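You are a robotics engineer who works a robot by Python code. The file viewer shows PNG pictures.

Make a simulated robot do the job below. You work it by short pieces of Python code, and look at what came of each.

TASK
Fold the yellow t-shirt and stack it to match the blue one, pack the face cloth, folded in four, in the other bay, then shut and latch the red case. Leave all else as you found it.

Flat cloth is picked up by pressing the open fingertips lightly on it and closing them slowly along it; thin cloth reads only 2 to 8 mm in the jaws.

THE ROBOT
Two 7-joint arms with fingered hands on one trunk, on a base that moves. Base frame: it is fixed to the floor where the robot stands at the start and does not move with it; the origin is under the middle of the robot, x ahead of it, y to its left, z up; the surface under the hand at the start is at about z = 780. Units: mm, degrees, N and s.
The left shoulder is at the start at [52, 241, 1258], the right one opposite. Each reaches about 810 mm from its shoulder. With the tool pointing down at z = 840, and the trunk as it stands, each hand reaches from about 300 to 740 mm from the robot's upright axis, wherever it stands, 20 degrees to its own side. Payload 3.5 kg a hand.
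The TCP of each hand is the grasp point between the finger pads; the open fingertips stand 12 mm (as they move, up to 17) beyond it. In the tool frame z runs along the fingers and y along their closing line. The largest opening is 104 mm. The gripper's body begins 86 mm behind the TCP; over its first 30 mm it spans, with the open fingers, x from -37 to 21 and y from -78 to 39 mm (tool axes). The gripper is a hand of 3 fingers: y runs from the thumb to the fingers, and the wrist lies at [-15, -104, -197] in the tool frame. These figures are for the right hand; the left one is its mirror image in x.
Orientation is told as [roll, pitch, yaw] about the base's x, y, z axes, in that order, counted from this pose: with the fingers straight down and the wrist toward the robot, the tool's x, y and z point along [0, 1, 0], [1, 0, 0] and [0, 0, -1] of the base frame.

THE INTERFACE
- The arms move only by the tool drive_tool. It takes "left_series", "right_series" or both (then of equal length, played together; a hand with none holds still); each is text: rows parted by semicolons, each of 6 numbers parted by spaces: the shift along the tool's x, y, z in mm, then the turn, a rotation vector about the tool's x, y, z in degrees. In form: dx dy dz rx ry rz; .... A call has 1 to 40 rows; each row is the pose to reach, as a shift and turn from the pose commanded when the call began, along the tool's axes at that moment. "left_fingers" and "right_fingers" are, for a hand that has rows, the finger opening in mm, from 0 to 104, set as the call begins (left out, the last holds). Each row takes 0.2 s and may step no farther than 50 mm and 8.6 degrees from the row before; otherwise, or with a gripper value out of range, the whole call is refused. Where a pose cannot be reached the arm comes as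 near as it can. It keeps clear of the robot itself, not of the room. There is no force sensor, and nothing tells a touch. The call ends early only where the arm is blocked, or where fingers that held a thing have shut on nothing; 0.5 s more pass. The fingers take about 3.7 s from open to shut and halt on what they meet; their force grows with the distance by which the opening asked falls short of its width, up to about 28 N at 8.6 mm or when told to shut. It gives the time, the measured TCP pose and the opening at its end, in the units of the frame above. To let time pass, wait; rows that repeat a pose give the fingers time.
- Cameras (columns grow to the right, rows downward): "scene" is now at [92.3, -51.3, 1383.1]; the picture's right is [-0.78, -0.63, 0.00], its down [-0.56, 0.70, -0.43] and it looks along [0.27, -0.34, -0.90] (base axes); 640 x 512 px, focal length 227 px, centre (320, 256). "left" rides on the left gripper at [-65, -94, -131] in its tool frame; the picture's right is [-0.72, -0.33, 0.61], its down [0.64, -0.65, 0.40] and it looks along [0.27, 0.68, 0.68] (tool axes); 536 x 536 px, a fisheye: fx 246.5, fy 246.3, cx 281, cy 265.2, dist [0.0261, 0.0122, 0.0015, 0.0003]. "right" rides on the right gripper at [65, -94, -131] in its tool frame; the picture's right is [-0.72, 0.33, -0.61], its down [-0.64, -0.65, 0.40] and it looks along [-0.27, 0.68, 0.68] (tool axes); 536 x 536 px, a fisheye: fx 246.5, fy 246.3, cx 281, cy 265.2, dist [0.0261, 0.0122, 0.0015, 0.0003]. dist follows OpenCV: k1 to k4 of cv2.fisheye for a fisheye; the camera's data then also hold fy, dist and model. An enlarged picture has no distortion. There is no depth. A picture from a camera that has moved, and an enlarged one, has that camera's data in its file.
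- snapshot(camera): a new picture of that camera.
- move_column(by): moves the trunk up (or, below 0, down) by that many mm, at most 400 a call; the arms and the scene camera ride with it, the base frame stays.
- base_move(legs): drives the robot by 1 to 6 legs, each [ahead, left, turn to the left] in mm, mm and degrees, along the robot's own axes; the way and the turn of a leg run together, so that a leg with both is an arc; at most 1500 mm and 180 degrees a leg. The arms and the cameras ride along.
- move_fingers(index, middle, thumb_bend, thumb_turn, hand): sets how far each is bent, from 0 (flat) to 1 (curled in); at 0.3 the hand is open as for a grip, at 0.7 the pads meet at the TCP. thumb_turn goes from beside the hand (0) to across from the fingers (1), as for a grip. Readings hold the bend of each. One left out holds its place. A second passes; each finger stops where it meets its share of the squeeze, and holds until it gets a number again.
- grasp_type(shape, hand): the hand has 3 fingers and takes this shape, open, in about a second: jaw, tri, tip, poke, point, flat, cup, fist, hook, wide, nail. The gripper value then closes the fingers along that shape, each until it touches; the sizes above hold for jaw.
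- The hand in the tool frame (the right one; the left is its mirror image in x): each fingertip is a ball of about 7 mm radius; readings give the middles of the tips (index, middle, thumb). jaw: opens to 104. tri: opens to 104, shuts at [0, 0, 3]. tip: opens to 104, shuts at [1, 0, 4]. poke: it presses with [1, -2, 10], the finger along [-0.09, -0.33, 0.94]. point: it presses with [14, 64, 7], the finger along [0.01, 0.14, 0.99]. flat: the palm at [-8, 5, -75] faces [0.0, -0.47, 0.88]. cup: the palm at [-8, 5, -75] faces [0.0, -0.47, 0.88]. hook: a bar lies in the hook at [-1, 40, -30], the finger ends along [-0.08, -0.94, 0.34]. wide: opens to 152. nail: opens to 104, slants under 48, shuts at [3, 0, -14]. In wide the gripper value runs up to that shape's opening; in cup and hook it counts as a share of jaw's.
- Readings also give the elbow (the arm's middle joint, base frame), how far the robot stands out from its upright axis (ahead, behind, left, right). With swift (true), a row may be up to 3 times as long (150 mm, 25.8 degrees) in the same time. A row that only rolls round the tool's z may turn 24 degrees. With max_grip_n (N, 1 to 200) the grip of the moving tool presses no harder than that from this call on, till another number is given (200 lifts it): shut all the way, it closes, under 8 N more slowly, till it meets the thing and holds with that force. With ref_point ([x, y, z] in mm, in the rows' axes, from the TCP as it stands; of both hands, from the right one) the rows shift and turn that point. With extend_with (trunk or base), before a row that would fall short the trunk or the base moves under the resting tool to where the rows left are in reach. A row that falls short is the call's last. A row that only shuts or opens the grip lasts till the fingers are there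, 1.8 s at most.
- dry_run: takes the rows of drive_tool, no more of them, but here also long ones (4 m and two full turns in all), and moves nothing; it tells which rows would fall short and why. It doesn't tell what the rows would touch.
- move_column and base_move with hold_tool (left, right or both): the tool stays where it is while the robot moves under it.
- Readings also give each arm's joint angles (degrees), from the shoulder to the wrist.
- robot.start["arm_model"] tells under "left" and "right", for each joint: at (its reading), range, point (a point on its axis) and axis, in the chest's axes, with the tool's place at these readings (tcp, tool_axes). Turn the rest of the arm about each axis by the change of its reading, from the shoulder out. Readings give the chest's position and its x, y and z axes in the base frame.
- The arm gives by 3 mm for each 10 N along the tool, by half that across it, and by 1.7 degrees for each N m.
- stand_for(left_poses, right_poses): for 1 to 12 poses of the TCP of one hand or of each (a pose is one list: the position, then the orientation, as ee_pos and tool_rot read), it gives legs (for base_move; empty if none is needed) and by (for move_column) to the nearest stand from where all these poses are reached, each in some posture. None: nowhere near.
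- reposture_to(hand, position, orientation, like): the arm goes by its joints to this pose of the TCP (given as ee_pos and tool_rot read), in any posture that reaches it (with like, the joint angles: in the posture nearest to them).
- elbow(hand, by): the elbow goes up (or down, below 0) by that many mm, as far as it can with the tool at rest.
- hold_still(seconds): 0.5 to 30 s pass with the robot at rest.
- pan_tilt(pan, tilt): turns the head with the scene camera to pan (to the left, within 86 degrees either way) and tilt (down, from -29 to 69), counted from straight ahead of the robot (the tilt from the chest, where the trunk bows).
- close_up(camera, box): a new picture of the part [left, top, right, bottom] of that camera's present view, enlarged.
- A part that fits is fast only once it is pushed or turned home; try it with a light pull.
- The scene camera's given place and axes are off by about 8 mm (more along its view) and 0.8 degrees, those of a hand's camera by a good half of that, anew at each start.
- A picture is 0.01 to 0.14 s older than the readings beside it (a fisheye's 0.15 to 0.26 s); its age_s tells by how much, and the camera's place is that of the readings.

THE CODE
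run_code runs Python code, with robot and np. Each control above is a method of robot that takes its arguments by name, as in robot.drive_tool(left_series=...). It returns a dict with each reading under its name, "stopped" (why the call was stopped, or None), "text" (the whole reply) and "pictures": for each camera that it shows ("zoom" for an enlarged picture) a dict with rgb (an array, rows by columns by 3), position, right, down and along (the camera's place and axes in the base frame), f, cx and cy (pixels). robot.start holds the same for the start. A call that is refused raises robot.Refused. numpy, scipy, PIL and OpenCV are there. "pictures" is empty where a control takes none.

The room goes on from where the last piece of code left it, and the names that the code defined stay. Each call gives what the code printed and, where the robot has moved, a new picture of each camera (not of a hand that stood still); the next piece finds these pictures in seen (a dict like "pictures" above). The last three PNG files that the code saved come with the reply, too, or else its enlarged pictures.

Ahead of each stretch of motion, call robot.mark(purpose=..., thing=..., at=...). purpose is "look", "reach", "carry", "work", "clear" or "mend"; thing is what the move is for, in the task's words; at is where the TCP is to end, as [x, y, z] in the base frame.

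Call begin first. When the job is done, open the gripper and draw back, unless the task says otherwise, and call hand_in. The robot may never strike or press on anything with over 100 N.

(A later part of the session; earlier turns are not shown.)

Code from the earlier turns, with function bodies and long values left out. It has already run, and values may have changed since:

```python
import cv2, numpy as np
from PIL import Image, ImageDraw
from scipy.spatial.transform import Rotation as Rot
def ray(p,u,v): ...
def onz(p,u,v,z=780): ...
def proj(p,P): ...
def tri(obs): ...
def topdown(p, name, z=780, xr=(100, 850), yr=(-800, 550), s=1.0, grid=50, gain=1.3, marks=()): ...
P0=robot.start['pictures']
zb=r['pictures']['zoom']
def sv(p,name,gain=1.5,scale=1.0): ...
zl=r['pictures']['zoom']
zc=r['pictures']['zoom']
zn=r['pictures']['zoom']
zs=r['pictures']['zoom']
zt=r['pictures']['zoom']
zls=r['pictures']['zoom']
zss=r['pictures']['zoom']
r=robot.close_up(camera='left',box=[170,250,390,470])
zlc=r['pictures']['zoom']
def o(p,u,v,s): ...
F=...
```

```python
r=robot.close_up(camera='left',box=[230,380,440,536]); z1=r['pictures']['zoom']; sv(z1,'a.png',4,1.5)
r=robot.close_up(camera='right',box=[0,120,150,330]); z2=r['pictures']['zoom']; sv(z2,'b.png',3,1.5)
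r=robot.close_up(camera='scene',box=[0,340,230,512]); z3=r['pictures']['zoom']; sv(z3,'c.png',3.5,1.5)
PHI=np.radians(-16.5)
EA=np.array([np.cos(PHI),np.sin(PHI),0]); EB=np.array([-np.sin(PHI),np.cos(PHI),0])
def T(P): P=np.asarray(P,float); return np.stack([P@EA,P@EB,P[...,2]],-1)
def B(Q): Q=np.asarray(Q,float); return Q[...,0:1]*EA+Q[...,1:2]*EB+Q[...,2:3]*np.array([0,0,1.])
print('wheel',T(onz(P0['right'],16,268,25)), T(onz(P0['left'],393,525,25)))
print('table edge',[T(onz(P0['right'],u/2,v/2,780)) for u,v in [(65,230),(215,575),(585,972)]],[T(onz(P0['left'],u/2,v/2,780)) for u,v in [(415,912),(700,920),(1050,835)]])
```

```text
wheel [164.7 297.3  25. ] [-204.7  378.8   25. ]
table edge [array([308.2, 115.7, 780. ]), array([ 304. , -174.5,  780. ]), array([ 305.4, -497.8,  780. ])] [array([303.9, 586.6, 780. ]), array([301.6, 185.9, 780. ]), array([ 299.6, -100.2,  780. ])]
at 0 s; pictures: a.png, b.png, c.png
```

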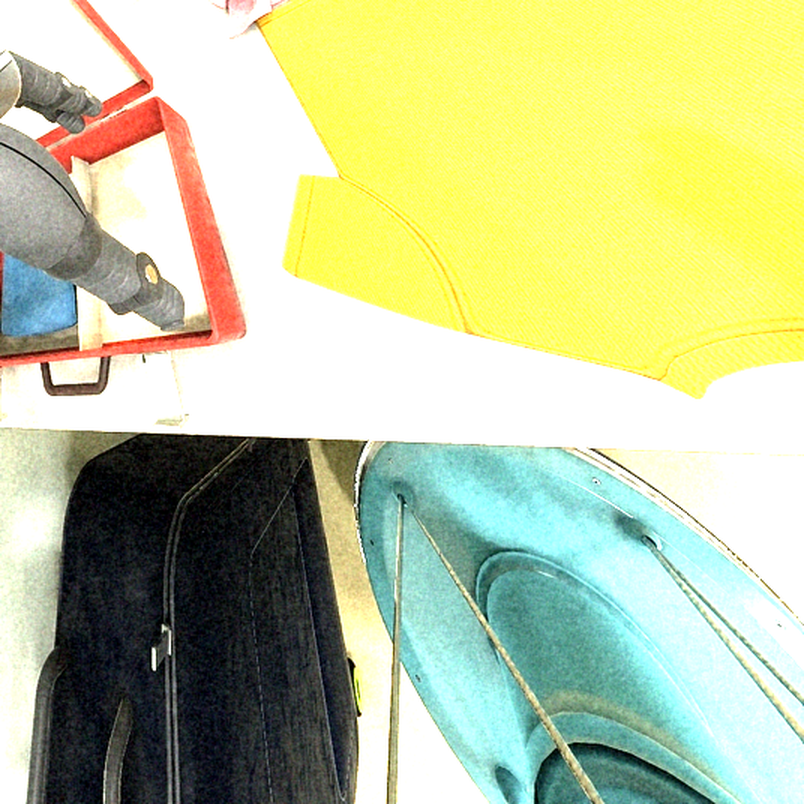

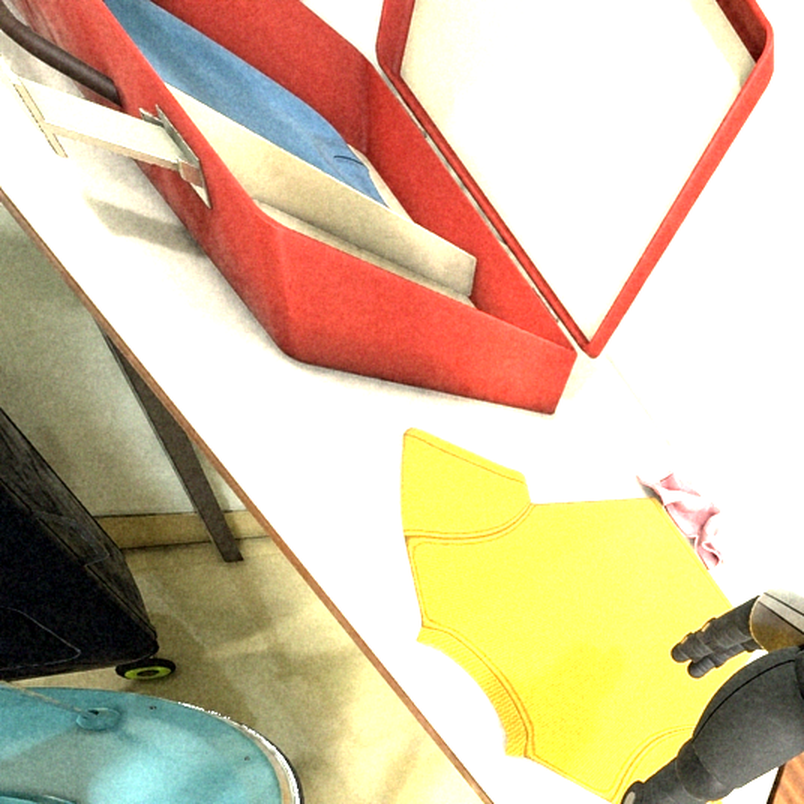

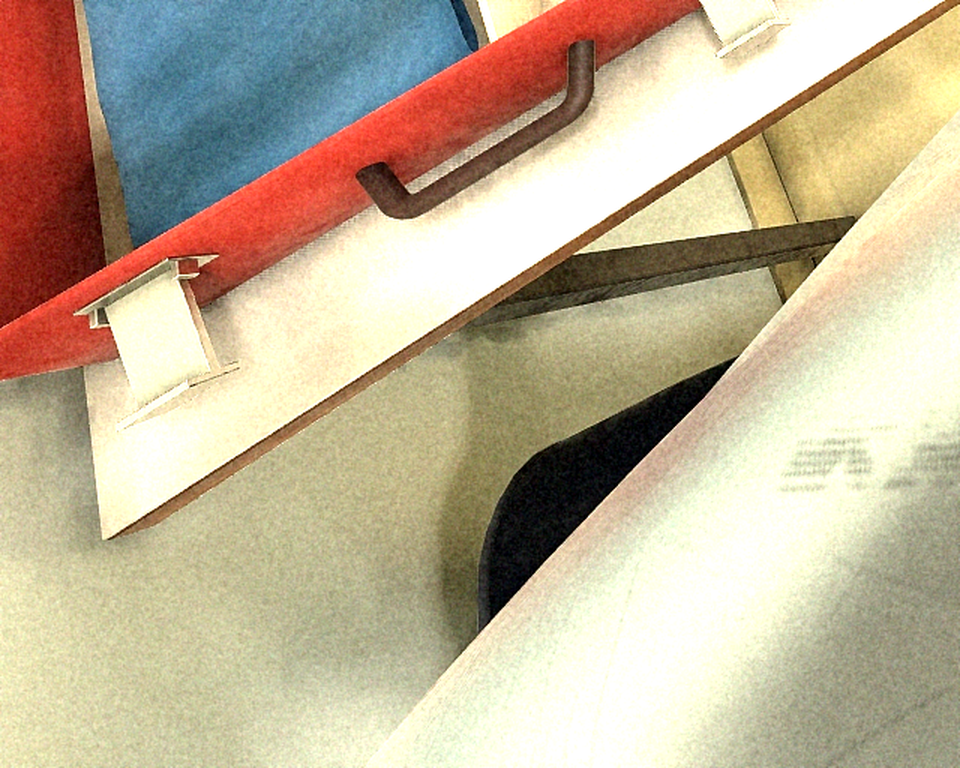

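```python
from scipy.optimize import least_squares
def cam_of(p):
    for k in P0:
        if np.linalg.norm(np.array(p['position'])-P0[k]['position'])<1: return k
def corr(p,c,ref):
    # c: 3 shift, 3 rot(deg) in the axes of the camera's full view 'ref'
    A=np.stack([ref['right'],ref['down'],ref['along']],1)
    Rw=Rot.from_rotvec(A@np.radians(c[3:])).as_matrix()
    q=dict(p); q['position']=np.array(p['position'])+A@c[:3]
    for k in ('right','down','along'): q[k]=Rw@np.array(p[k])
    return q
R0=np.array([[0,1,0],[1,0,0],[0,0,-1.]]).T
def Rof(rpy): return Rot.from_euler('xyz',rpy,degrees=True).as_matrix()@R0
def rpyof(R): return Rot.from_matrix(R@R0.T).as_euler('xyz',degrees=True)
S=robot.start
def tips(S,h): return np.array(S[h+'_ee_pos'])+np.array(S[h+'_fingertips'])@Rof(S[h+'_tool_rot']).T
for h in ('left','right'):
    print(h,proj(P0[h],tips(S,h))*2)
print('scene R',proj(zss,tips(S,'right'))*1.5,'L',proj(P0['scene'],tips(S,'left'))*2)
print('zlc',proj(zlc,tips(S,'left'))*2)
F['botFR']=[o(z2,290,358,1.5),o(zlc,908,676,2),o(zl,790,212,1.5)]
F['divtopfar']=[o(zlc,443,193,2),o(zb,449,71,1.5),o(z2,475,257,1.5)]
F['latchRplateR']+= [o(z2,199,158,1.5)]
F['tabFL']=[o(z3,104,540,1.5),o(zlc,214,920,2)]
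F['latchLtipL']=[o(z3,121,426,1.5),o(zlc,195,910,2)]
names=list(F); cams=['scene','left','right']
flat=['armpit','shoulderseam','slB','hemL','hemR','neckL','clothFR','clothNL','tabFL']
X0=np.array([tri(F[n])[0] for n in names])
def resid(x):
    C=x[:18].reshape(3,6); zt=x[18]; X=x[19:].reshape(-1,3); out=[]
    for n,Xi in zip(names,X):
        for p,u,v in F[n]:
            k=cam_of(p); q=corr(p,C[cams.index(k)],P0[k]); d=ray(q,u,v); e=Xi-q['position']
            out+=list(np.cross(e,d)/(3 if n in('botFR','rimBR','lidBR','rimFRin') else 1.0))
        if n in flat: out.append((Xi[2]-zt-(0 if n=='tabFL' else 3))/2)
    out+=list(C[0]/[6,6,9,.6,.6,.6])+list(C[1]/[3,3,5,.35,.35,.35])+list(C[2]/[3,3,5,.35,.35,.35])
    return np.array(out)
sol=least_squares(resid,np.r_[np.zeros(18),780,X0.ravel()])
CAL=dict(zip(cams,sol.x[:18].reshape(3,6))); print({k:np.round(v,2).tolist() for k,v in CAL.items()},sol.x[18],sol.cost)
for n,Xi in zip(names,sol.x[19:].reshape(-1,3)): print(n,T(Xi))
```

```text
left [[539.3 512.3]
 [511.3 534.7]
 [645.1 776.4]]
right [[587.  514. ]
 [613.1 539.3]
 [482.1 779. ]]
scene R [[636.8 305.2]
 [654.7 286.7]
 [822.5 410.2]] L [[264.3 368. ]
 [245.9 378.3]
 [339.4 441.5]]
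zlc [[501.2  32.1]
 [451.4  71.9]
 [702.1 540.6]]
{'scene': [-1.57, 2.52, 3.95, -0.33, 0.13, 0.27], 'left': [1.42, -3.25, -0.33, -0.09, 0.28, -0.12], 'right': [-2.31, -0.65, -5.33, 0.49, 0.15, -0.1]} 783.3649998068145 16.129183901246076
armpit [512.5 -25.2 785.1]
shoulderseam [367.2 -51.5 786.7]
slB [527.   10.7 789.9]
hemL [772.6 -30.6 785.3]
hemR [ 766.9 -352.6  786.1]
neckL [ 326.8 -136.9  785.7]
clothFR [ 928.8 -217.   787.1]
clothNL [764.5  14.9 785. ]
divtopfar [662.9 322.9 831.1]
divbotfar [661.4 321.9 786.3]
rimFRin [389.1 130.8 866.2]
latchRtipL [323.4 217.8 852.2]
latchRtipR [323.1 189.2 851.9]
latchRplateR [379.8 183.4 859.5]
rimBR [664.4 125.7 867.7]
lidBR [684.8 125.7 871.8]
botFR [383.9 127.5 786. ]
tabFL [306.9 572.  783.4]
latchLtipL [324.6 492.2 852.8]
at 0 s; pictures: none, as the robot has not moved
```

```python
def marked(p,pts,name,gain=2.0,scale=1.5,rad=7):
    im=np.clip(p['rgb'].astype(float)*gain,0,255).astype(np.uint8)
    I=Image.fromarray(im).resize((int(im.shape[1]*scale),int(im.shape[0]*scale)),Image.LANCZOS); d=ImageDraw.Draw(I)
    for P in pts:
        u,v=proj(p,P)*scale; rr=rad*p['f']*scale/np.linalg.norm(P-p['position'])
        d.ellipse([u-rr,v-rr,u+rr,v+rr],outline=(0,255,0))
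    I.save(name)
ztl=robot.close_up(camera='left',box=[205,240,385,420])['pictures']['zoom']; marked(ztl,tips(S,'left'),'a.png',2.5,2)
ztr=robot.close_up(camera='right',box=[185,235,365,415])['pictures']['zoom']; marked(ztr,tips(S,'right'),'b.png',2.5,2)
zts=robot.close_up(camera='scene',box=[305,165,385,229])['pictures']['zoom']; marked(zts,tips(S,'right'),'c.png',2.5,1.5)
print(proj(ztl,tips(S,'left'))*2,proj(ztr,tips(S,'right'))*2,proj(zts,tips(S,'right'))*1.5)
```

```text
[[387.8  89.7]
 [317.8 145.6]
 [669.8 803.6]] [[637.7 125.5]
 [703.8 189.2]
 [354.8 851.9]] [[272.1 403. ]
 [316.9 356.7]
 [736.3 665.4]]
at 0 s; pictures: a.png, b.png, c.png
```

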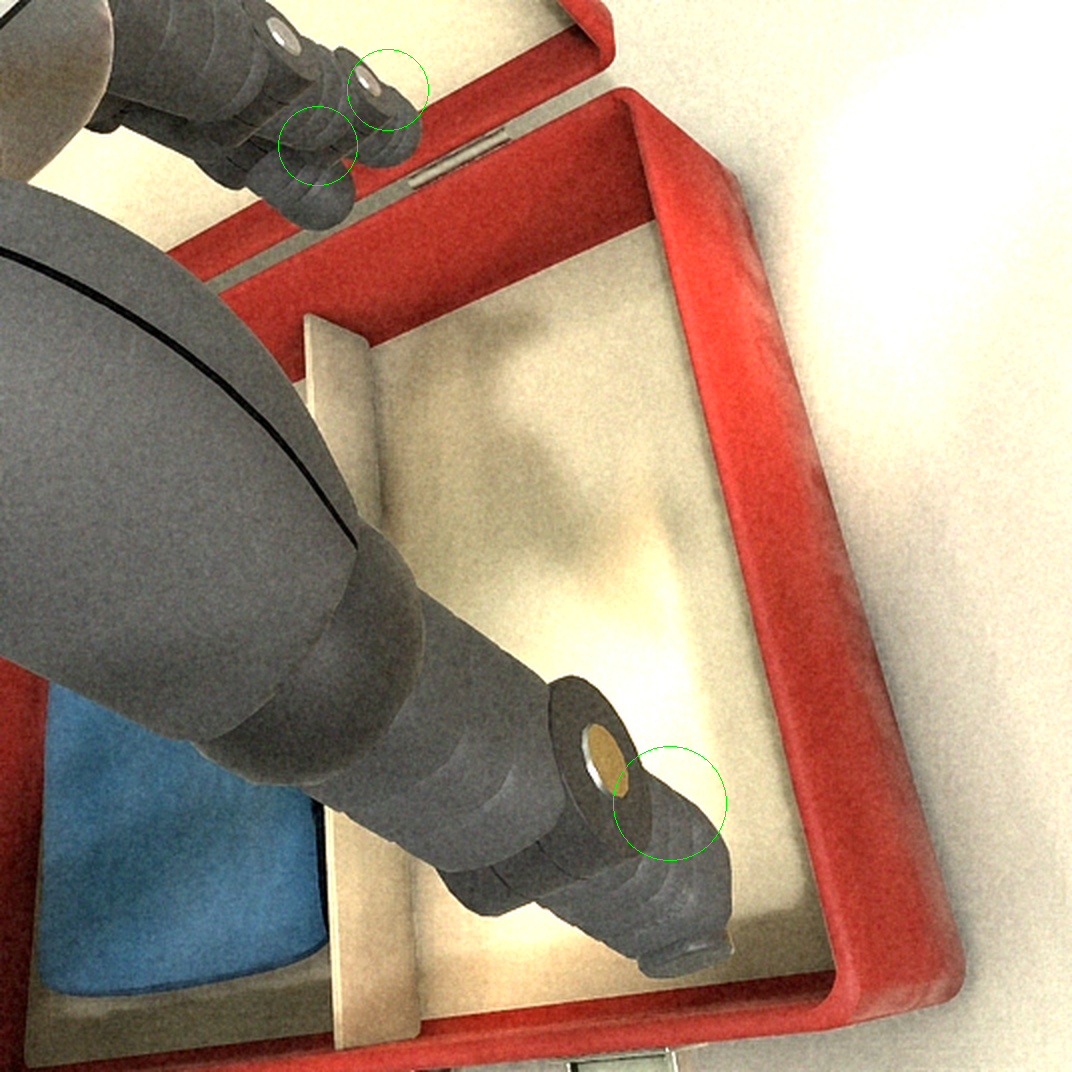

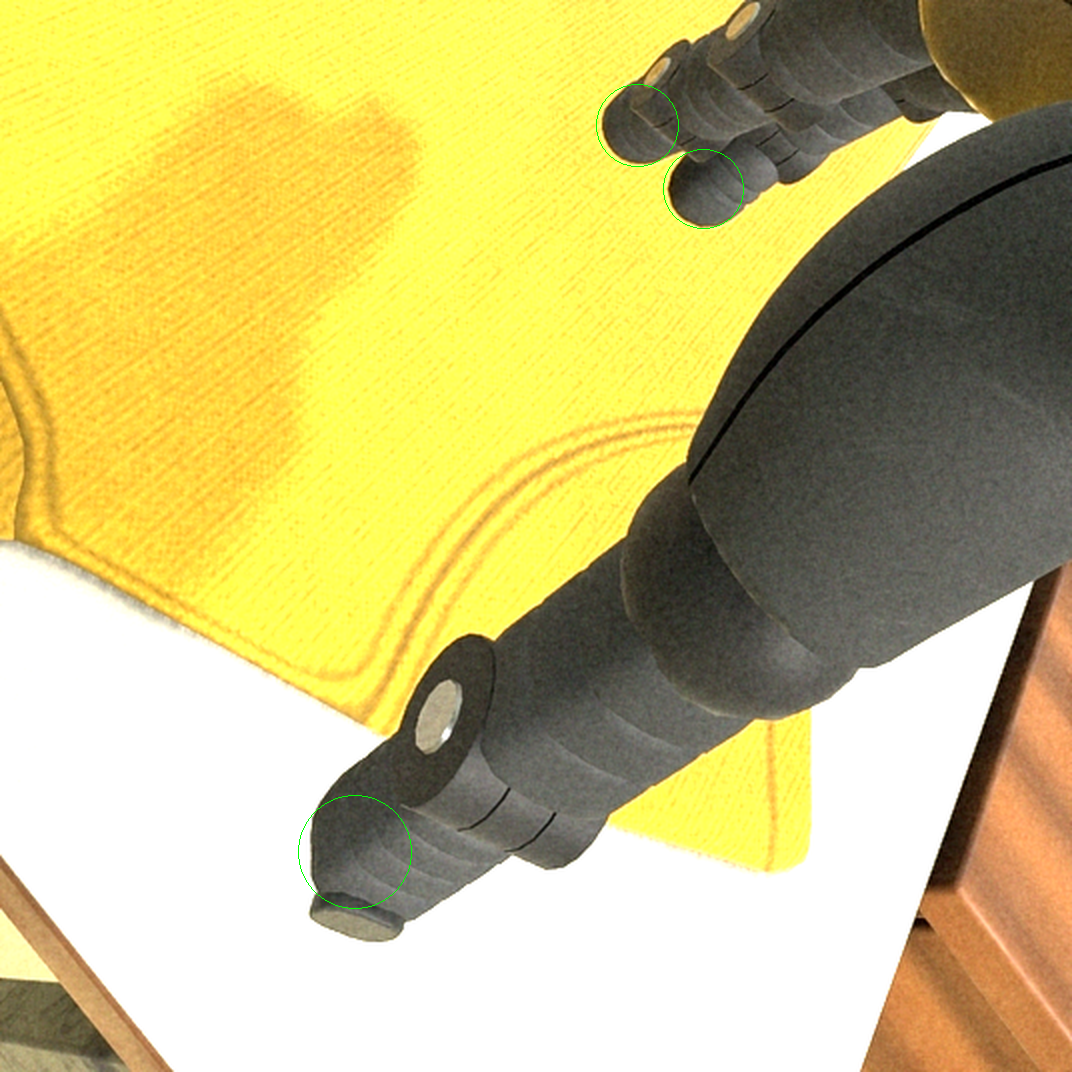

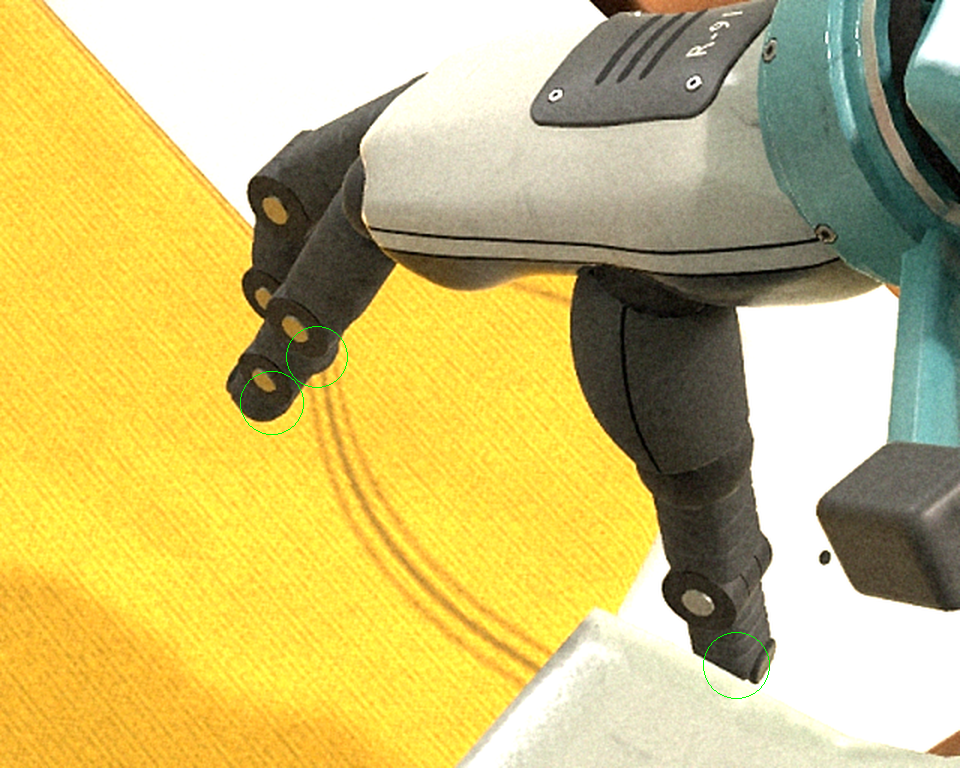

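```python
tl,tr=tips(S,'left'),tips(S,'right')
KN=[(o(ztl,385,130,2),tl[0],.7),(o(ztl,316,192,2),tl[1],.7),(o(ztl,682,892,2),tl[2],1.2),
    (o(ztr,640,126,2),tr[0],.7),(o(ztr,706,189,2),tr[1],.7),(o(ztr,360,855,2),tr[2],1.2),
    (o(zts,266,394,1.5),tr[0],1.5),(o(zts,312,349,1.5),tr[1],1.5),(o(P0['scene'],343,438,2),tl[2],1.5)]
def resid2(x):
    C=x[:18].reshape(3,6); out=list(resid(x)[:-18])
    for (p,u,v),X,sg in KN:
        k=cam_of(p); q=corr(p,C[cams.index(k)],P0[k]); out+=list(np.cross(X-q['position'],ray(q,u,v))/sg)
    out+=list(C[0]/[6,6,9,.6,.6,.6])+list(C[1]/[5,5,6,.4,.4,.4])+list(C[2]/[5,5,6,.4,.4,.4])
    return np.array(out)
sol=least_squares(resid2,sol.x)
CAL=dict(zip(cams,sol.x[:18].reshape(3,6))); print({k:np.round(v,2).tolist() for k,v in CAL.items()},sol.x[18],sol.cost)
for n,Xi in zip(names,sol.x[19:].reshape(-1,3)): print(n,T(Xi))
def C0(p): k=cam_of(p); return corr(p,CAL[k],P0[k])
def tmap(p,name,z=783,ar=(280,1000),br=(-550,600),s=1.0,grid=50,gain=1.3,marks=()):
    W=int((br[1]-br[0])*s); H=int((ar[1]-ar[0])*s)
    Y,X=np.meshgrid(br[1]-np.arange(W)/s, ar[1]-np.arange(H)/s)
    uv=proj(p,B(np.stack([X,Y,np.full_like(X,z)],-1))).astype(np.float32)
    im=cv2.remap(p['rgb'],uv[...,0],uv[...,1],cv2.INTER_CUBIC)
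    im=np.clip(im.astype(float)*gain,0,255).astype(np.uint8)
    I=Image.fromarray(im); d=ImageDraw.Draw(I,'RGBA')
    if grid:
        for x in range(int(np.ceil(ar[0]/grid))*grid,ar[1]+1,grid):
            d.line([(0,(ar[1]-x)*s),(W,(ar[1]-x)*s)],fill=(0,255,255,90 if x%100==0 else 45)); d.text((2,(ar[1]-x)*s),str(x),fill=(255,255,255,255))
        for y in range(int(np.ceil(br[0]/grid))*grid,br[1]+1,grid):
            d.line([((br[1]-y)*s,0),((br[1]-y)*s,H)],fill=(0,255,255,90 if y%100==0 else 45)); d.text(((br[1]-y)*s+2,2),str(y),fill=(255,255,255,255))
    for m in marks:
        a,b=(br[1]-m[1])*s,(ar[1]-m[0])*s; d.ellipse([a-4,b-4,a+4,b+4],outline=(255,0,255,255))
    if name: I.save(name)
    return im
tmap(C0(zb),'a.png',z=805,ar=(350,720),br=(100,580),s=2.2,gain=2)
tmap(C0(zlc),'b.png',z=805,ar=(350,720),br=(100,580),s=2.2,gain=2)
tmap(C0(P0['right']),'c.png',z=785,ar=(280,980),br=(-520,140),s=1.5)
def pose6(a,b,z,yaw=0,pitch=0,roll=0):
    R=Rot.from_euler('z',np.degrees(PHI),degrees=True).as_matrix()@Rof([roll,pitch,yaw])
    return list(map(float,np.r_[B([a,b,z]),rpyof(R)]))
print(robot.stand_for(left_poses=[pose6(755,-45,795,-30),pose6(755,-150,800,-30)],right_poses=[pose6(445,45,795,45),pose6(445,-235,800,45)]))
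```

```text
{'scene': [-3.09, 0.27, -2.71, -0.32, 0.31, 0.08], 'left': [-1.26, -8.34, 2.31, -0.19, 0.37, -0.22], 'right': [-1.64, 2.04, -0.91, 0.56, 0.32, -0.15]} 776.3624418045385 20.111454886337597
armpit [520.2 -24.9 777.9]
shoulderseam [372.1 -52.1 779.7]
slB [535.   11.7 782.6]
hemL [785.3 -30.  778.4]
hemR [ 781.2 -359.2  779.1]
neckL [ 330.8 -139.2  779.3]
clothFR [ 944.9 -219.8  780.6]
clothNL [777.1  16.4 778. ]
divtopfar [673.8 331.1 823.5]
divbotfar [672.3 330.3 777.4]
rimFRin [394.2 134.5 860.4]
latchRtipL [326.9 223.4 845.7]
latchRtipR [326.7 194.1 845.6]
latchRplateR [385.  188.6 852.3]
rimBR [675.4 129.7 861.5]
lidBR [696.1 129.7 865.8]
botFR [389.1 130.9 777.8]
tabFL [309.2 584.1 775.6]
latchLtipL [327.6 503.9 845.5]
{'stopped': None, 'text': 'legs: [[75.0, -150.0, 0.0], [0.0, 0.0, -30.0]]\nby: -100.0', 'legs': [[75.0, -150.0, 0.0], [0.0, 0.0, -30.0]], 'by': -100.0, 'pictures': {}}
at 0 s; pictures: scene, a.png, b.png, c.png
```

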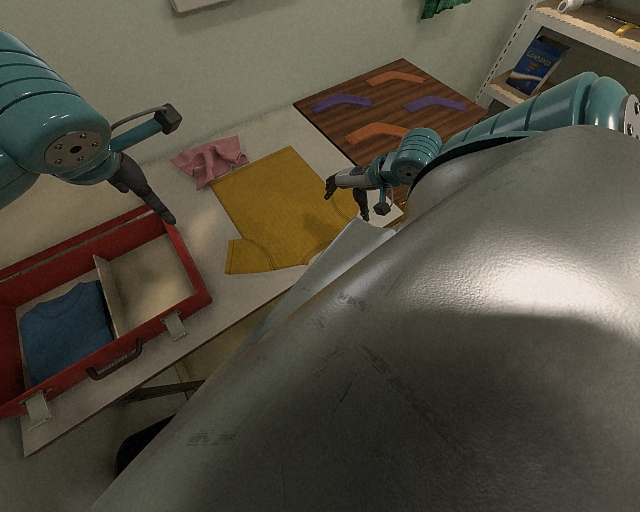

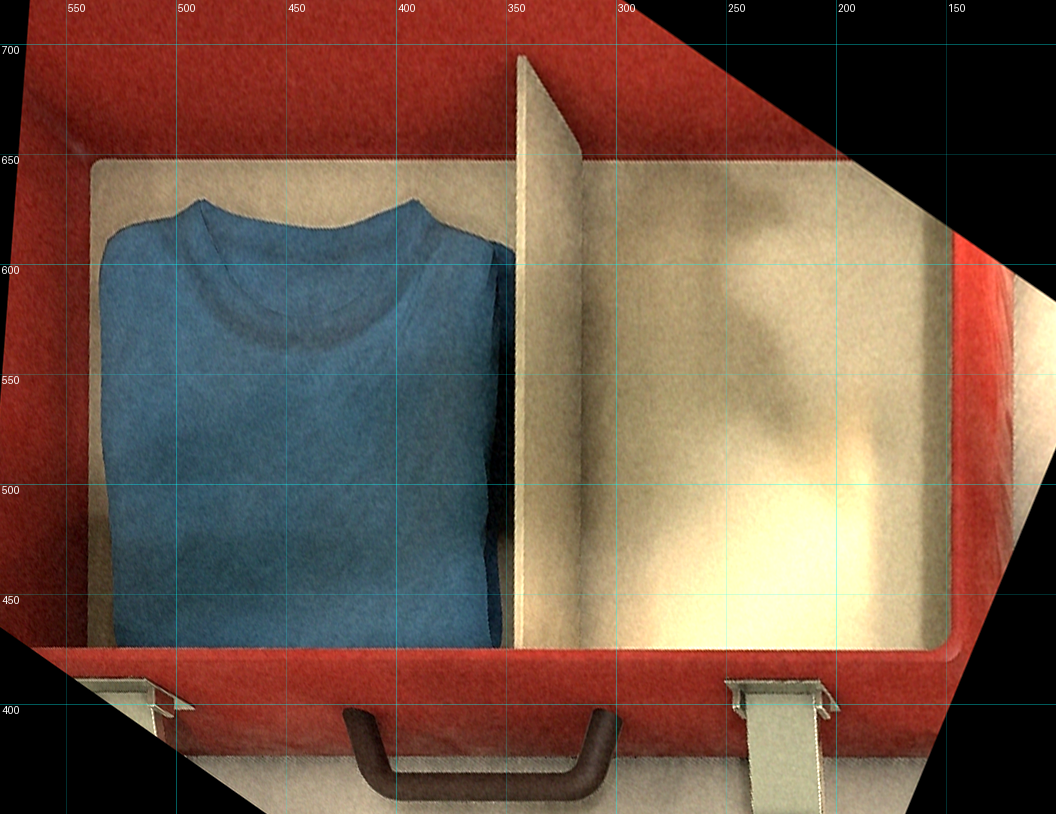

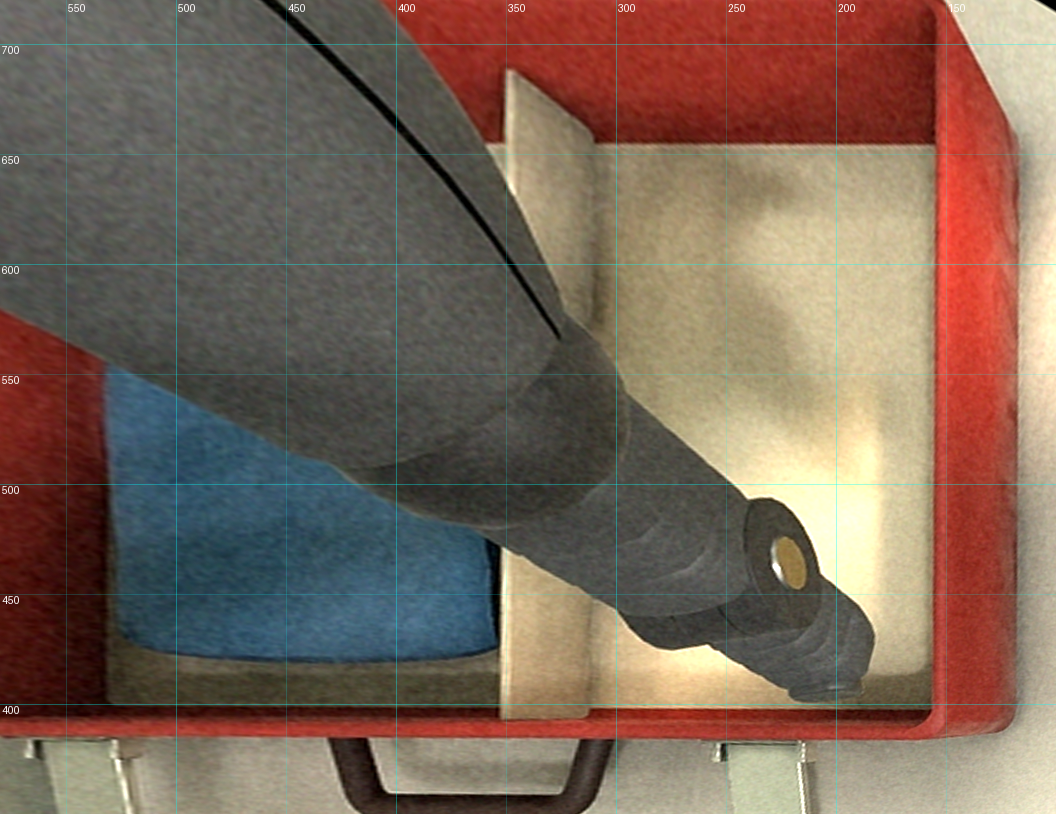

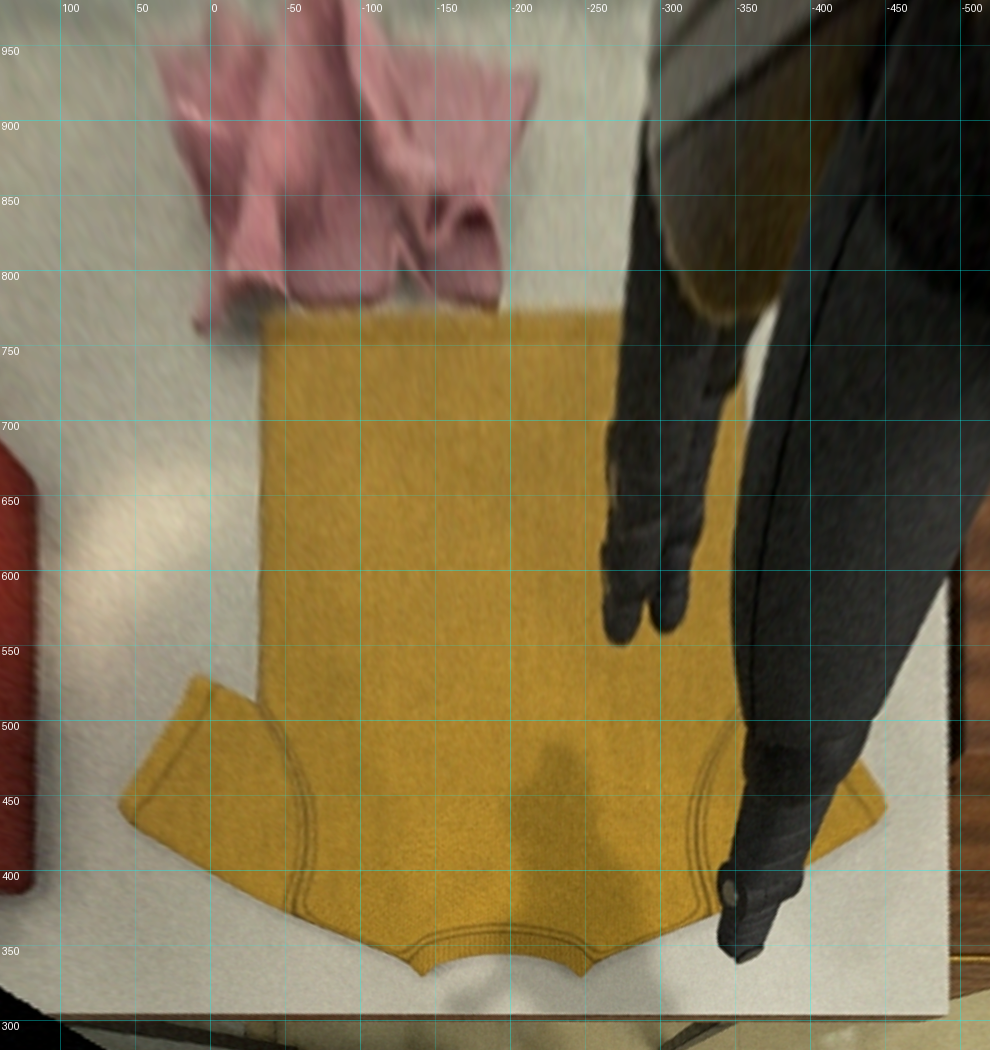

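```python
tmap(C0(P0['right']),'a.png',z=0,ar=(-500,800),br=(-1300,500),s=0.6,grid=100,gain=1.6)
AM=robot.start['arm_model']
def fk(h,q):
    m=AM[h]; R=np.eye(3); t=np.zeros(3); pts=[]; axs=[]
    for i in range(7):
        p=R@np.array(m['point'][i])+t; a=R@np.array(m['axis'][i]); pts.append(p); axs.append(a)
        Ri=Rot.from_rotvec(a/np.linalg.norm(a)*np.radians(q[i]-m['at'][i])).as_matrix()
        R=Ri@R; t=Ri@(t-p)+p
    return R@np.array(m['tcp'])+t, R@np.array(m['tool_axes']).T, np.array(pts), np.array(axs)
def ik(h,P,R,q0,chest,w=0.02):
    cp,cR=chest; Pc=cR.T@(P-cp); Rc=cR.T@R; rg=np.array(AM[h]['range']); q0=np.array(q0,float)
    def f(q):
        p,r,_,_=fk(h,q); return np.r_[p-Pc,Rot.from_matrix(r@Rc.T).as_rotvec()*200,w*(q-q0)]
    s=least_squares(f,np.clip(q0,rg[:,0]+3.1,rg[:,1]-3.1),bounds=(rg[:,0]+3,rg[:,1]-3),max_nfev=60)
    pts=fk(h,s.x)[2]@cR.T+cp
    return s.x,np.linalg.norm(s.fun[:6]),pts
def chest_of(S): return np.array(S['chest position']),np.array(S['chest axes']).T
print(chest_of(S))
for h in('left','right'):
    p,r,pts,_=fk(h,S[h+'_joint angles']); cp,cR=chest_of(S); print(cR@p+cp,rpyof(cR@r))
RZ=Rot.from_euler('z',PHI).as_matrix()
def PR(a,b,z,yaw=0,pitch=0,roll=0,tb=0,ta=0):
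    # table-frame pose; tb: extra tilt about the table's a axis, ta: about its b axis
    return B([a,b,z]), RZ@Rot.from_euler('xy',[tb,ta],degrees=True).as_matrix()@Rof([roll,pitch,yaw])
def relrow(c,t):
    d=c[1].T@(t[0]-c[0]); rv=np.degrees(Rot.from_matrix(c[1].T@t[1]).as_rotvec()); return ' '.join('%.2f'%x for x in np.r_[d,rv])
def meas(S,h): return np.array(S[h+'_ee_pos']),Rof(S[h+'_tool_rot'])
for a in (680,720,760,800):
    print(a,robot.dry_run(left_series=relrow(meas(S,'left'),(np.array([a,241,795.]),R0)))['text'])
```

```text
(array([  31.9,    0.1, 1259.4]), array([[ 1. ,  0. ,  0.1],
       [ 0. ,  1. ,  0. ],
       [-0.1,  0. ,  1. ]]))
[ 466.7  -62.6 1082.8] [ 0.   0.1 -0.1]
[ 263.1 -375.8  913.5] [-0.   0.1  0.1]
680 left hand would fall short: row 1 (row 1: the arm is stretched; short by 6.0 mm and 0.0 degrees; the last pose is in reach with the trunk moved by -100.0 mm; with extend_with the robot looks for a place from which the rows are in reach)
left fingertips at the last pose, as now bent (base frame): [[738.0, 235.0, 792.0], [739.0, 252.0, 791.0], [621.0, 241.0, 793.0]]
720 left hand would fall short: row 1 (row 1: the arm is stretched; short by 57.0 mm and 0.0 degrees; the last pose is in reach with the trunk moved by -150.0 mm; with extend_with the robot looks for a place from which the rows are in reach)
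left fingertips at the last pose, as now bent (base frame): [[778.0, 235.0, 792.0], [779.0, 252.0, 791.0], [661.0, 241.0, 793.0]]
760 left hand would fall short: row 1 (row 1: the arm is stretched; short by 105.0 mm and 0.0 degrees; the last pose is in reach with the trunk moved by -200.0 mm; with extend_with the robot looks for a place from which the rows are in reach)
left fingertips at the last pose, as now bent (base frame): [[818.0, 235.0, 792.0], [819.0, 252.0, 791.0], [701.0, 241.0, 793.0]]
800 left hand would fall short: row 1 (row 1: the arm is stretched; short by 152.0 mm and 0.0 degrees; the last pose is in reach with the trunk moved by -300.0 mm; with extend_with the robot looks for a place from which the rows are in reach)
left fingertips at the last pose, as now bent (base frame): [[858.0, 235.0, 792.0], [859.0, 252.0, 791.0], [741.0, 241.0, 793.0]]
at 0 s; pictures: scene, a.png
```

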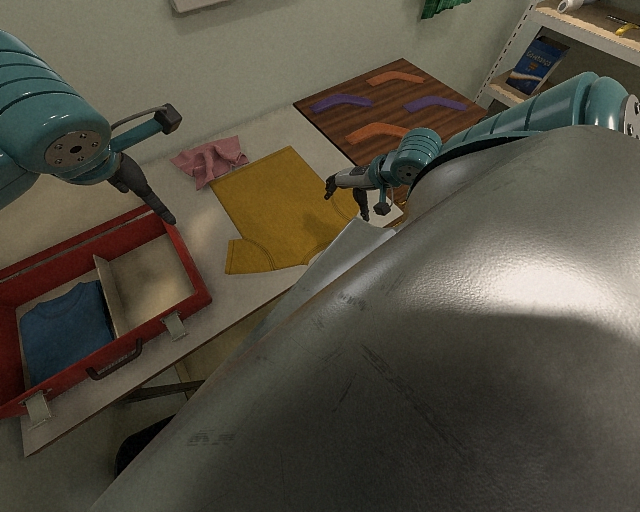

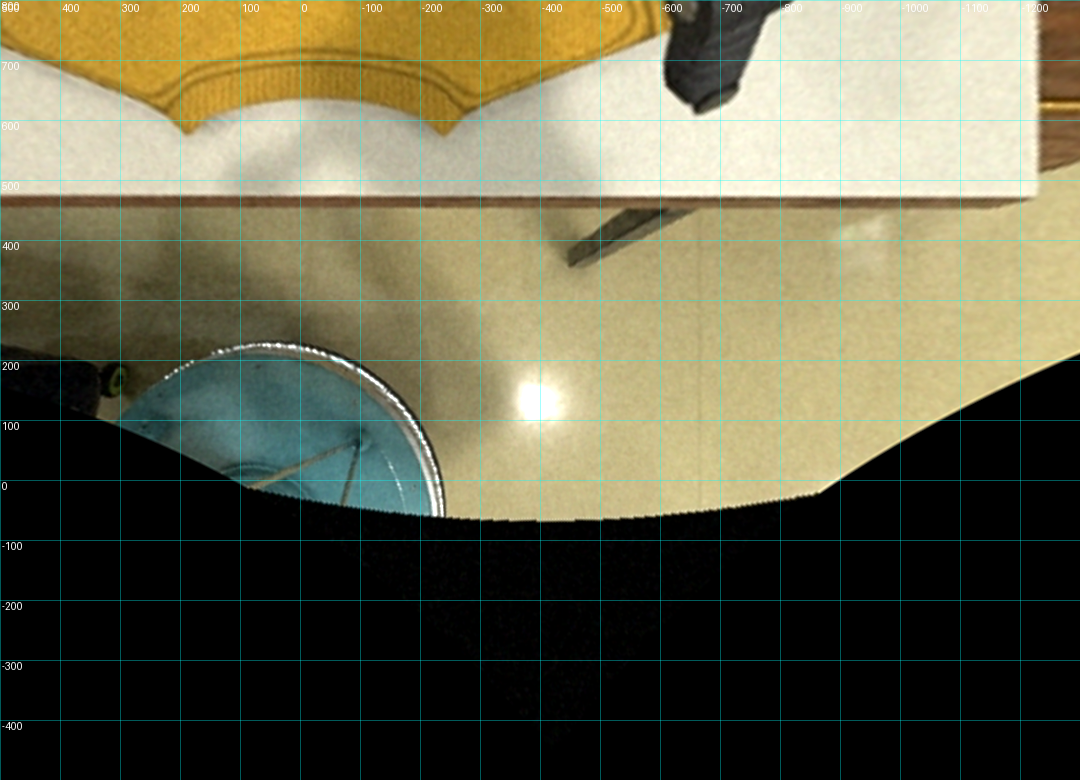

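```python
from scipy.interpolate import CubicSpline, PchipInterpolator
from scipy.spatial.transform import Slerp
ST=dict(robot.start); CMD={h:meas(ST,h) for h in('left','right')}
def upd(r,sync=()):
    for k,v in r.items():
        if k not in('pictures','text'): ST[k]=v
    for h in sync: CMD[h]=meas(ST,h)
def show(r=None,hs=('left','right')):
    if r is not None and r.get('stopped'): print('STOPPED',r['stopped'],'|',r['text'][:400])
    for h in hs:
        p,R=meas(ST,h); print(h,'tcp',T(p),'err',T(p-CMD[h][0]),'rpyT',rpyof(RZ.T@R),'w',ST[h+'_gripper_width'],'elbow',T(np.array(ST[h+'_elbow'])),'q',np.array(ST[h+'_joint angles']).round().astype(int).tolist())
    x,y,hd=ST['robot x, y, heading']; print('t',ST['time_s'],'base',T(np.array([x,y,0]))[:2],round(hd+16.5,1),'chest',T(np.array(ST['chest position'])),'travel',ST['trunk travel left (down, up)'])
def curve(start,wps,n,times=None,ease=True):
    # smooth path through the waypoints, n rows
    Ps=np.array([start[0]]+[w[0] for w in wps]); Rs=Rot.from_matrix([start[1]]+[w[1] for w in wps])
    if times is None:
        seg=np.linalg.norm(np.diff(Ps,axis=0),axis=1)+np.degrees((Rs[1:]*Rs[:-1].inv()).magnitude())*2+1e-3
        times=np.r_[0,np.cumsum(seg)]/seg.sum()
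    else: times=np.r_[0,times]/times[-1]
    t=np.arange(1,n+1)/n
    if ease: t=0.35*t+0.65*(3*t**2-2*t**3)
    t=np.clip(t,0,1)
    Pt=B(PchipInterpolator(times,T(Ps))(t)); Rt=Slerp(times,Rs)(t).as_matrix()
    return list(zip(Pt,Rt))
def steps(start,rows):
    a=[start]+rows
    return max(np.linalg.norm(a[i+1][0]-a[i][0]) for i in range(len(rows))),max(np.degrees(Rot.from_matrix(a[i+1][1]@a[i][1].T).magnitude()) for i in range(len(rows)))
def plan(L=None,R=None,v=40,n=None,times=None,ease=True):
    W={h:w for h,w in(('left',L),('right',R)) if w is not None}
    for m in ([n] if n else range(2,41)):
        rows={h:curve(CMD[h],w,m,times,ease) for h,w in W.items()}
        if all(steps(CMD[h],rows[h])[0]<=v and steps(CMD[h],rows[h])[1]<=8.3 for h in W): break
    return rows
def ser(rows): return {h+'_series':'; '.join(relrow(CMD[h],t) for t in r) for h,r in rows.items()}
def dry(rows): print(robot.dry_run(**ser(rows))['text'])
def run(rows,lf=None,rf=None,quiet=False,**kw):
    a=ser(rows)
    if lf is not None: a['left_fingers']=lf
    if rf is not None: a['right_fingers']=rf
    r=robot.drive_tool(**a,**kw); upd(r)
    for h in rows: CMD[h]=rows[h][-1]
    if not quiet or r.get('stopped'): show(r,list(rows))
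    if r.get('stopped'): upd(r,list(rows))
    return r
def go(L=None,R=None,lf=None,rf=None,v=40,n=None,times=None,ease=True,quiet=False,**kw): return run(plan(L,R,v,n,times,ease),lf,rf,quiet,**kw)
def mark(purpose,thing,q): robot.mark(purpose=purpose,thing=thing,at=[float(round(x)) for x in B(q)])
def as_now(pr,stand,dz=0,da=0):
    # the pose that lies to the robot now as pr would from stand (a,b,heading in the table frame)
    x,y,hd=ST['robot x, y, heading']; Rr=Rot.from_euler('z',hd-(stand[2]-16.5),degrees=True).as_matrix()
    f=np.array([np.cos(np.radians(hd)),np.sin(np.radians(hd)),0])
    return Rr@(pr[0]-B([stand[0],stand[1],0]))+np.array([x,y,dz])-da*f, Rr@pr[1]
for stand in [(105,-90,-12),(80,-90,-12),(90,-60,-15)]:
    L=[as_now(p,stand,130,15) for p in (PR(750,-41,900,-20),PR(750,-41,793,-20),PR(750,-105,860,-20),PR(750,-170,800,-25))]
    R=[as_now(p,stand,130,15) for p in (PR(450,32,900,35),PR(450,32,793,35),PR(450,-105,920,30),PR(450,-245,800,25))]
    print(stand); dry({'left':L,'right':R})
```

```text
(105, -90, -12)
right hand would fall short: row 1, 2, 3, 4 (row 1: joint 4 at its end (1 is at the shoulder); short by 576.0 mm and 47.0 degrees; another posture of the arm reaches the last pose; with extend_with the robot looks for a place from which the rows are in reach)
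left fingertips at the last pose, as now bent (base frame): [[686.0, 36.0, 927.0], [690.0, 52.0, 926.0], [573.0, 68.0, 928.0]]
right fingertips at the last pose, as now bent (base frame): [[395.0, -41.0, 927.0], [406.0, -54.0, 926.0], [305.0, -117.0, 928.0]]
(80, -90, -12)
right hand would fall short: row 1, 2, 3, 4 (row 1: joint 4 at its end (1 is at the shoulder); short by 583.0 mm and 47.0 degrees; another posture of the arm reaches the last pose; with extend_with the robot looks for a place from which the rows are in reach)
left fingertips at the last pose, as now bent (base frame): [[710.0, 41.0, 927.0], [715.0, 57.0, 926.0], [597.0, 73.0, 928.0]]
right fingertips at the last pose, as now bent (base frame): [[420.0, -36.0, 927.0], [431.0, -49.0, 926.0], [330.0, -111.0, 928.0]]
(90, -60, -15)
right hand would fall short: row 1, 2, 3, 4 (row 1: joint 4 at its end (1 is at the shoulder); short by 568.0 mm and 50.0 degrees; another posture of the arm reaches the last pose; with extend_with the robot looks for a place from which the rows are in reach)
left fingertips at the last pose, as now bent (base frame): [[705.0, 47.0, 927.0], [709.0, 64.0, 926.0], [591.0, 74.0, 928.0]]
right fingertips at the last pose, as now bent (base frame): [[419.0, -45.0, 927.0], [431.0, -57.0, 926.0], [333.0, -125.0, 928.0]]
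at 0 s; pictures: scene
```

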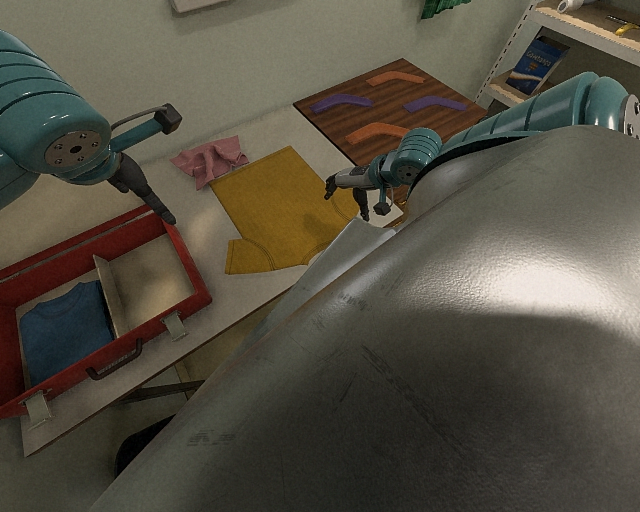

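```python
Rz=lambda d: Rot.from_euler('z',d,degrees=True).as_matrix()
for stand in [(105,-90,-12),(80,-90,-12),(90,-60,-15)]:
    L=[(np.array([540,120,1075.]),Rz(-5)@R0)]+[as_now(p,stand,130,15) for p in (PR(750,-41,900,-20),PR(750,-41,793,-20),PR(750,-105,860,-20),PR(750,-170,800,-25))]
    R=[(np.array([430,-300,960.]),Rz(15)@R0)]+[as_now(p,stand,130,15) for p in (PR(450,32,860,35),PR(450,32,793,35),PR(450,-105,900,30),PR(450,-245,800,25))]
    print(stand); print(robot.dry_run(**ser({'left':L,'right':R}))['text'])
```

```text
(105, -90, -12)
right hand would fall short: row 4, 5 (row 4: the arm would meet the robot's body; short by 50.0 mm and 1.0 degrees; another posture of the arm reaches the last pose; with extend_with the robot looks for a place from which the rows are in reach)
left fingertips at the last pose, as now bent (base frame): [[686.0, 36.0, 927.0], [690.0, 52.0, 926.0], [573.0, 68.0, 928.0]]
right fingertips at the last pose, as now bent (base frame): [[395.0, -41.0, 927.0], [406.0, -54.0, 926.0], [305.0, -117.0, 928.0]]
(80, -90, -12)
every row is in reach
left fingertips at the last pose, as now bent (base frame): [[710.0, 41.0, 927.0], [715.0, 57.0, 926.0], [597.0, 73.0, 928.0]]
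right fingertips at the last pose, as now bent (base frame): [[420.0, -36.0, 927.0], [431.0, -49.0, 926.0], [330.0, -111.0, 928.0]]
(90, -60, -15)
every row is in reach
left fingertips at the last pose, as now bent (base frame): [[705.0, 47.0, 927.0], [709.0, 64.0, 926.0], [591.0, 74.0, 928.0]]
right fingertips at the last pose, as now bent (base frame): [[419.0, -45.0, 927.0], [431.0, -57.0, 926.0], [333.0, -125.0, 928.0]]
at 0 s; pictures: scene
```

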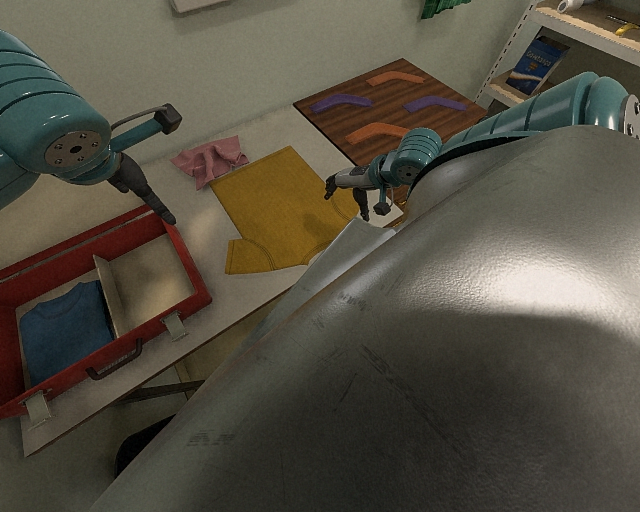

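```python
stand=(80,-70,-14)
mark('reach','yellow t-shirt, left sleeve and hem corner',(450,32,860))
L=[(np.array([520,50,1075.]),Rz(-3)@R0),(np.array([570,150,1050.]),Rz(-6)@R0)]
R=[(np.array([420,-290,950.]),Rz(15)@R0),(np.array([400,60,985.]),Rz(42)@R0)]
rows=plan(L,R,v=48); dry(rows)
r=run(rows,lf=34,rf=34); print(ST['left_fingertips'],ST['right_fingertips'],ST['left_bend'])
def leg_to(stand):
    x,y,hd=ST['robot x, y, heading']; d=Rz(-hd)@(B([stand[0],stand[1],0])-[x,y,0]); th=np.radians(stand[2]-16.5-hd)
    if abs(th)>1e-3: d=Rz(-np.degrees(th)/2)@d*(th/2)/np.sin(th/2)
    return [round(float(d[0]),1),round(float(d[1]),1),round(float(np.degrees(th)),1)]
def base(stand,**kw):
    r=robot.base_move(legs=[leg_to(stand)],**kw); upd(r,('left','right')); show(r); return r
def column(by,**kw):
    r=robot.move_column(by=by,**kw); upd(r,('left','right')); show(r); print('chest axes',ST['chest axes'])
if not r['stopped']: r=base(stand)
```

```text
every row is in reach
left fingertips at the last pose, as now bent (base frame): [[627.0, 138.0, 1047.0], [630.0, 155.0, 1046.0], [511.0, 156.0, 1048.0]]
right fingertips at the last pose, as now bent (base frame): [[439.0, 103.0, 982.0], [451.0, 91.0, 981.0], [356.0, 21.0, 983.0]]
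left tcp [ 503.8  305.4 1049.8] err [-0.1 -0.3 -0.2] rpyT [-0.   0.1 10.5] w 32.5 elbow [ 178.9  473.3 1230. ] q [88, 38, -82, 99, 54, -73, 58]
right tcp [365.9 171.3 984.6] err [-0.6  0.1 -0.4] rpyT [ 0.1  0.1 58.4] w 35.1 elbow [ 331.2 -171.  1048. ] q [48, 8, -59, 114, 27, -92, 32]
t 3.5 base [-1.7 -1.7] 16.5 chest [  30.6    9.  1259.5] travel [-354.0, 401.0]
[[-6.4, 24.2, 3.1], [10.9, 24.2, 3.8], [0.2, -24.5, 3.0]] [[6.1, 24.2, 4.4], [-11.5, 24.3, 4.1], [-0.6, -24.5, 2.8]] [0.57, 0.57, 0.58, 1.0]
left tcp [ 670.9  -64.5 1050.7] err [0. 0. 0.] rpyT [  0.    0.1 -20.4] w 32.5 elbow [ 477.9  245.8 1231. ] q [88, 38, -82, 99, 54, -73, 58]
right tcp [ 483.4 -109.1  984.9] err [0. 0. 0.] rpyT [ 0.1  0.1 27.5] w 35.1 elbow [ 278.1 -385.9 1048. ] q [48, 8, -59, 114, 28, -92, 32]
t 5.5 base [ 77.5 -65.7] -14.2 chest [ 112.   -75.8 1259.6] travel [-354.0, 400.0]
at 5 s; pictures: scene, right, left
```

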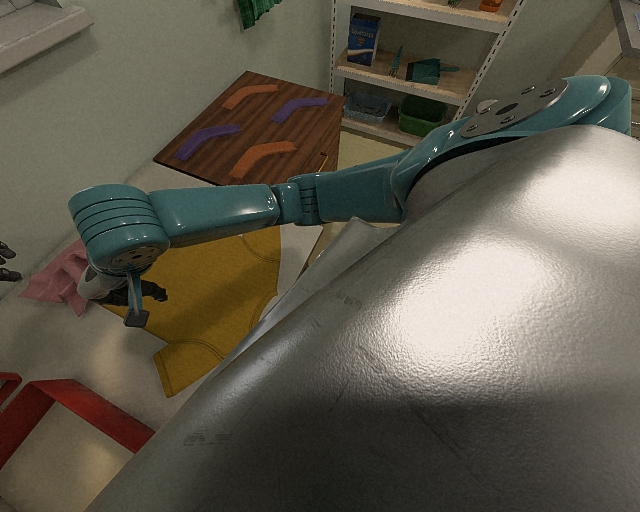

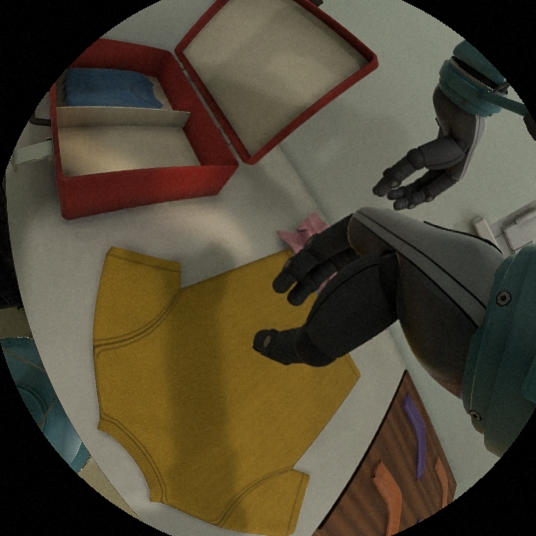

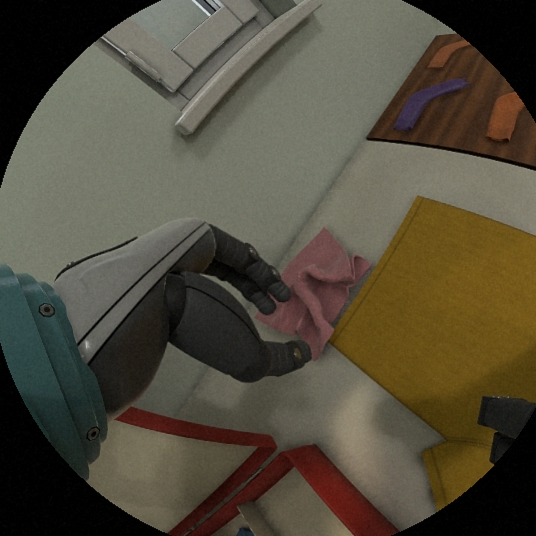

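```python
P1=dict(seen); S1=dict(ST)
def cu(cam,box,name=None,gain=1.6,scale=1.5):
    z=robot.close_up(camera=cam,box=list(box))['pictures']['zoom']; z['cam']=cam
    z['ref']={k:np.array(v) for k,v in robot.snapshot(camera=cam)['pictures'][cam].items() if k in('right','down','along')}
    if name: sv(z,name,gain,scale)
    return z
def CC(p,cam=None):
    cam=cam or p.get('cam'); return corr(p,CAL[cam],p.get('ref',p))
y1=cu('right',[70,225,230,385],'a.png',1.7,2)
y2=cu('left',[245,185,435,375],'b.png',1.7,2)
y3=cu('right',[35,25,275,265],'c.png',2,2)
```

```text
at 5 s; pictures: a.png, b.png, c.png
```

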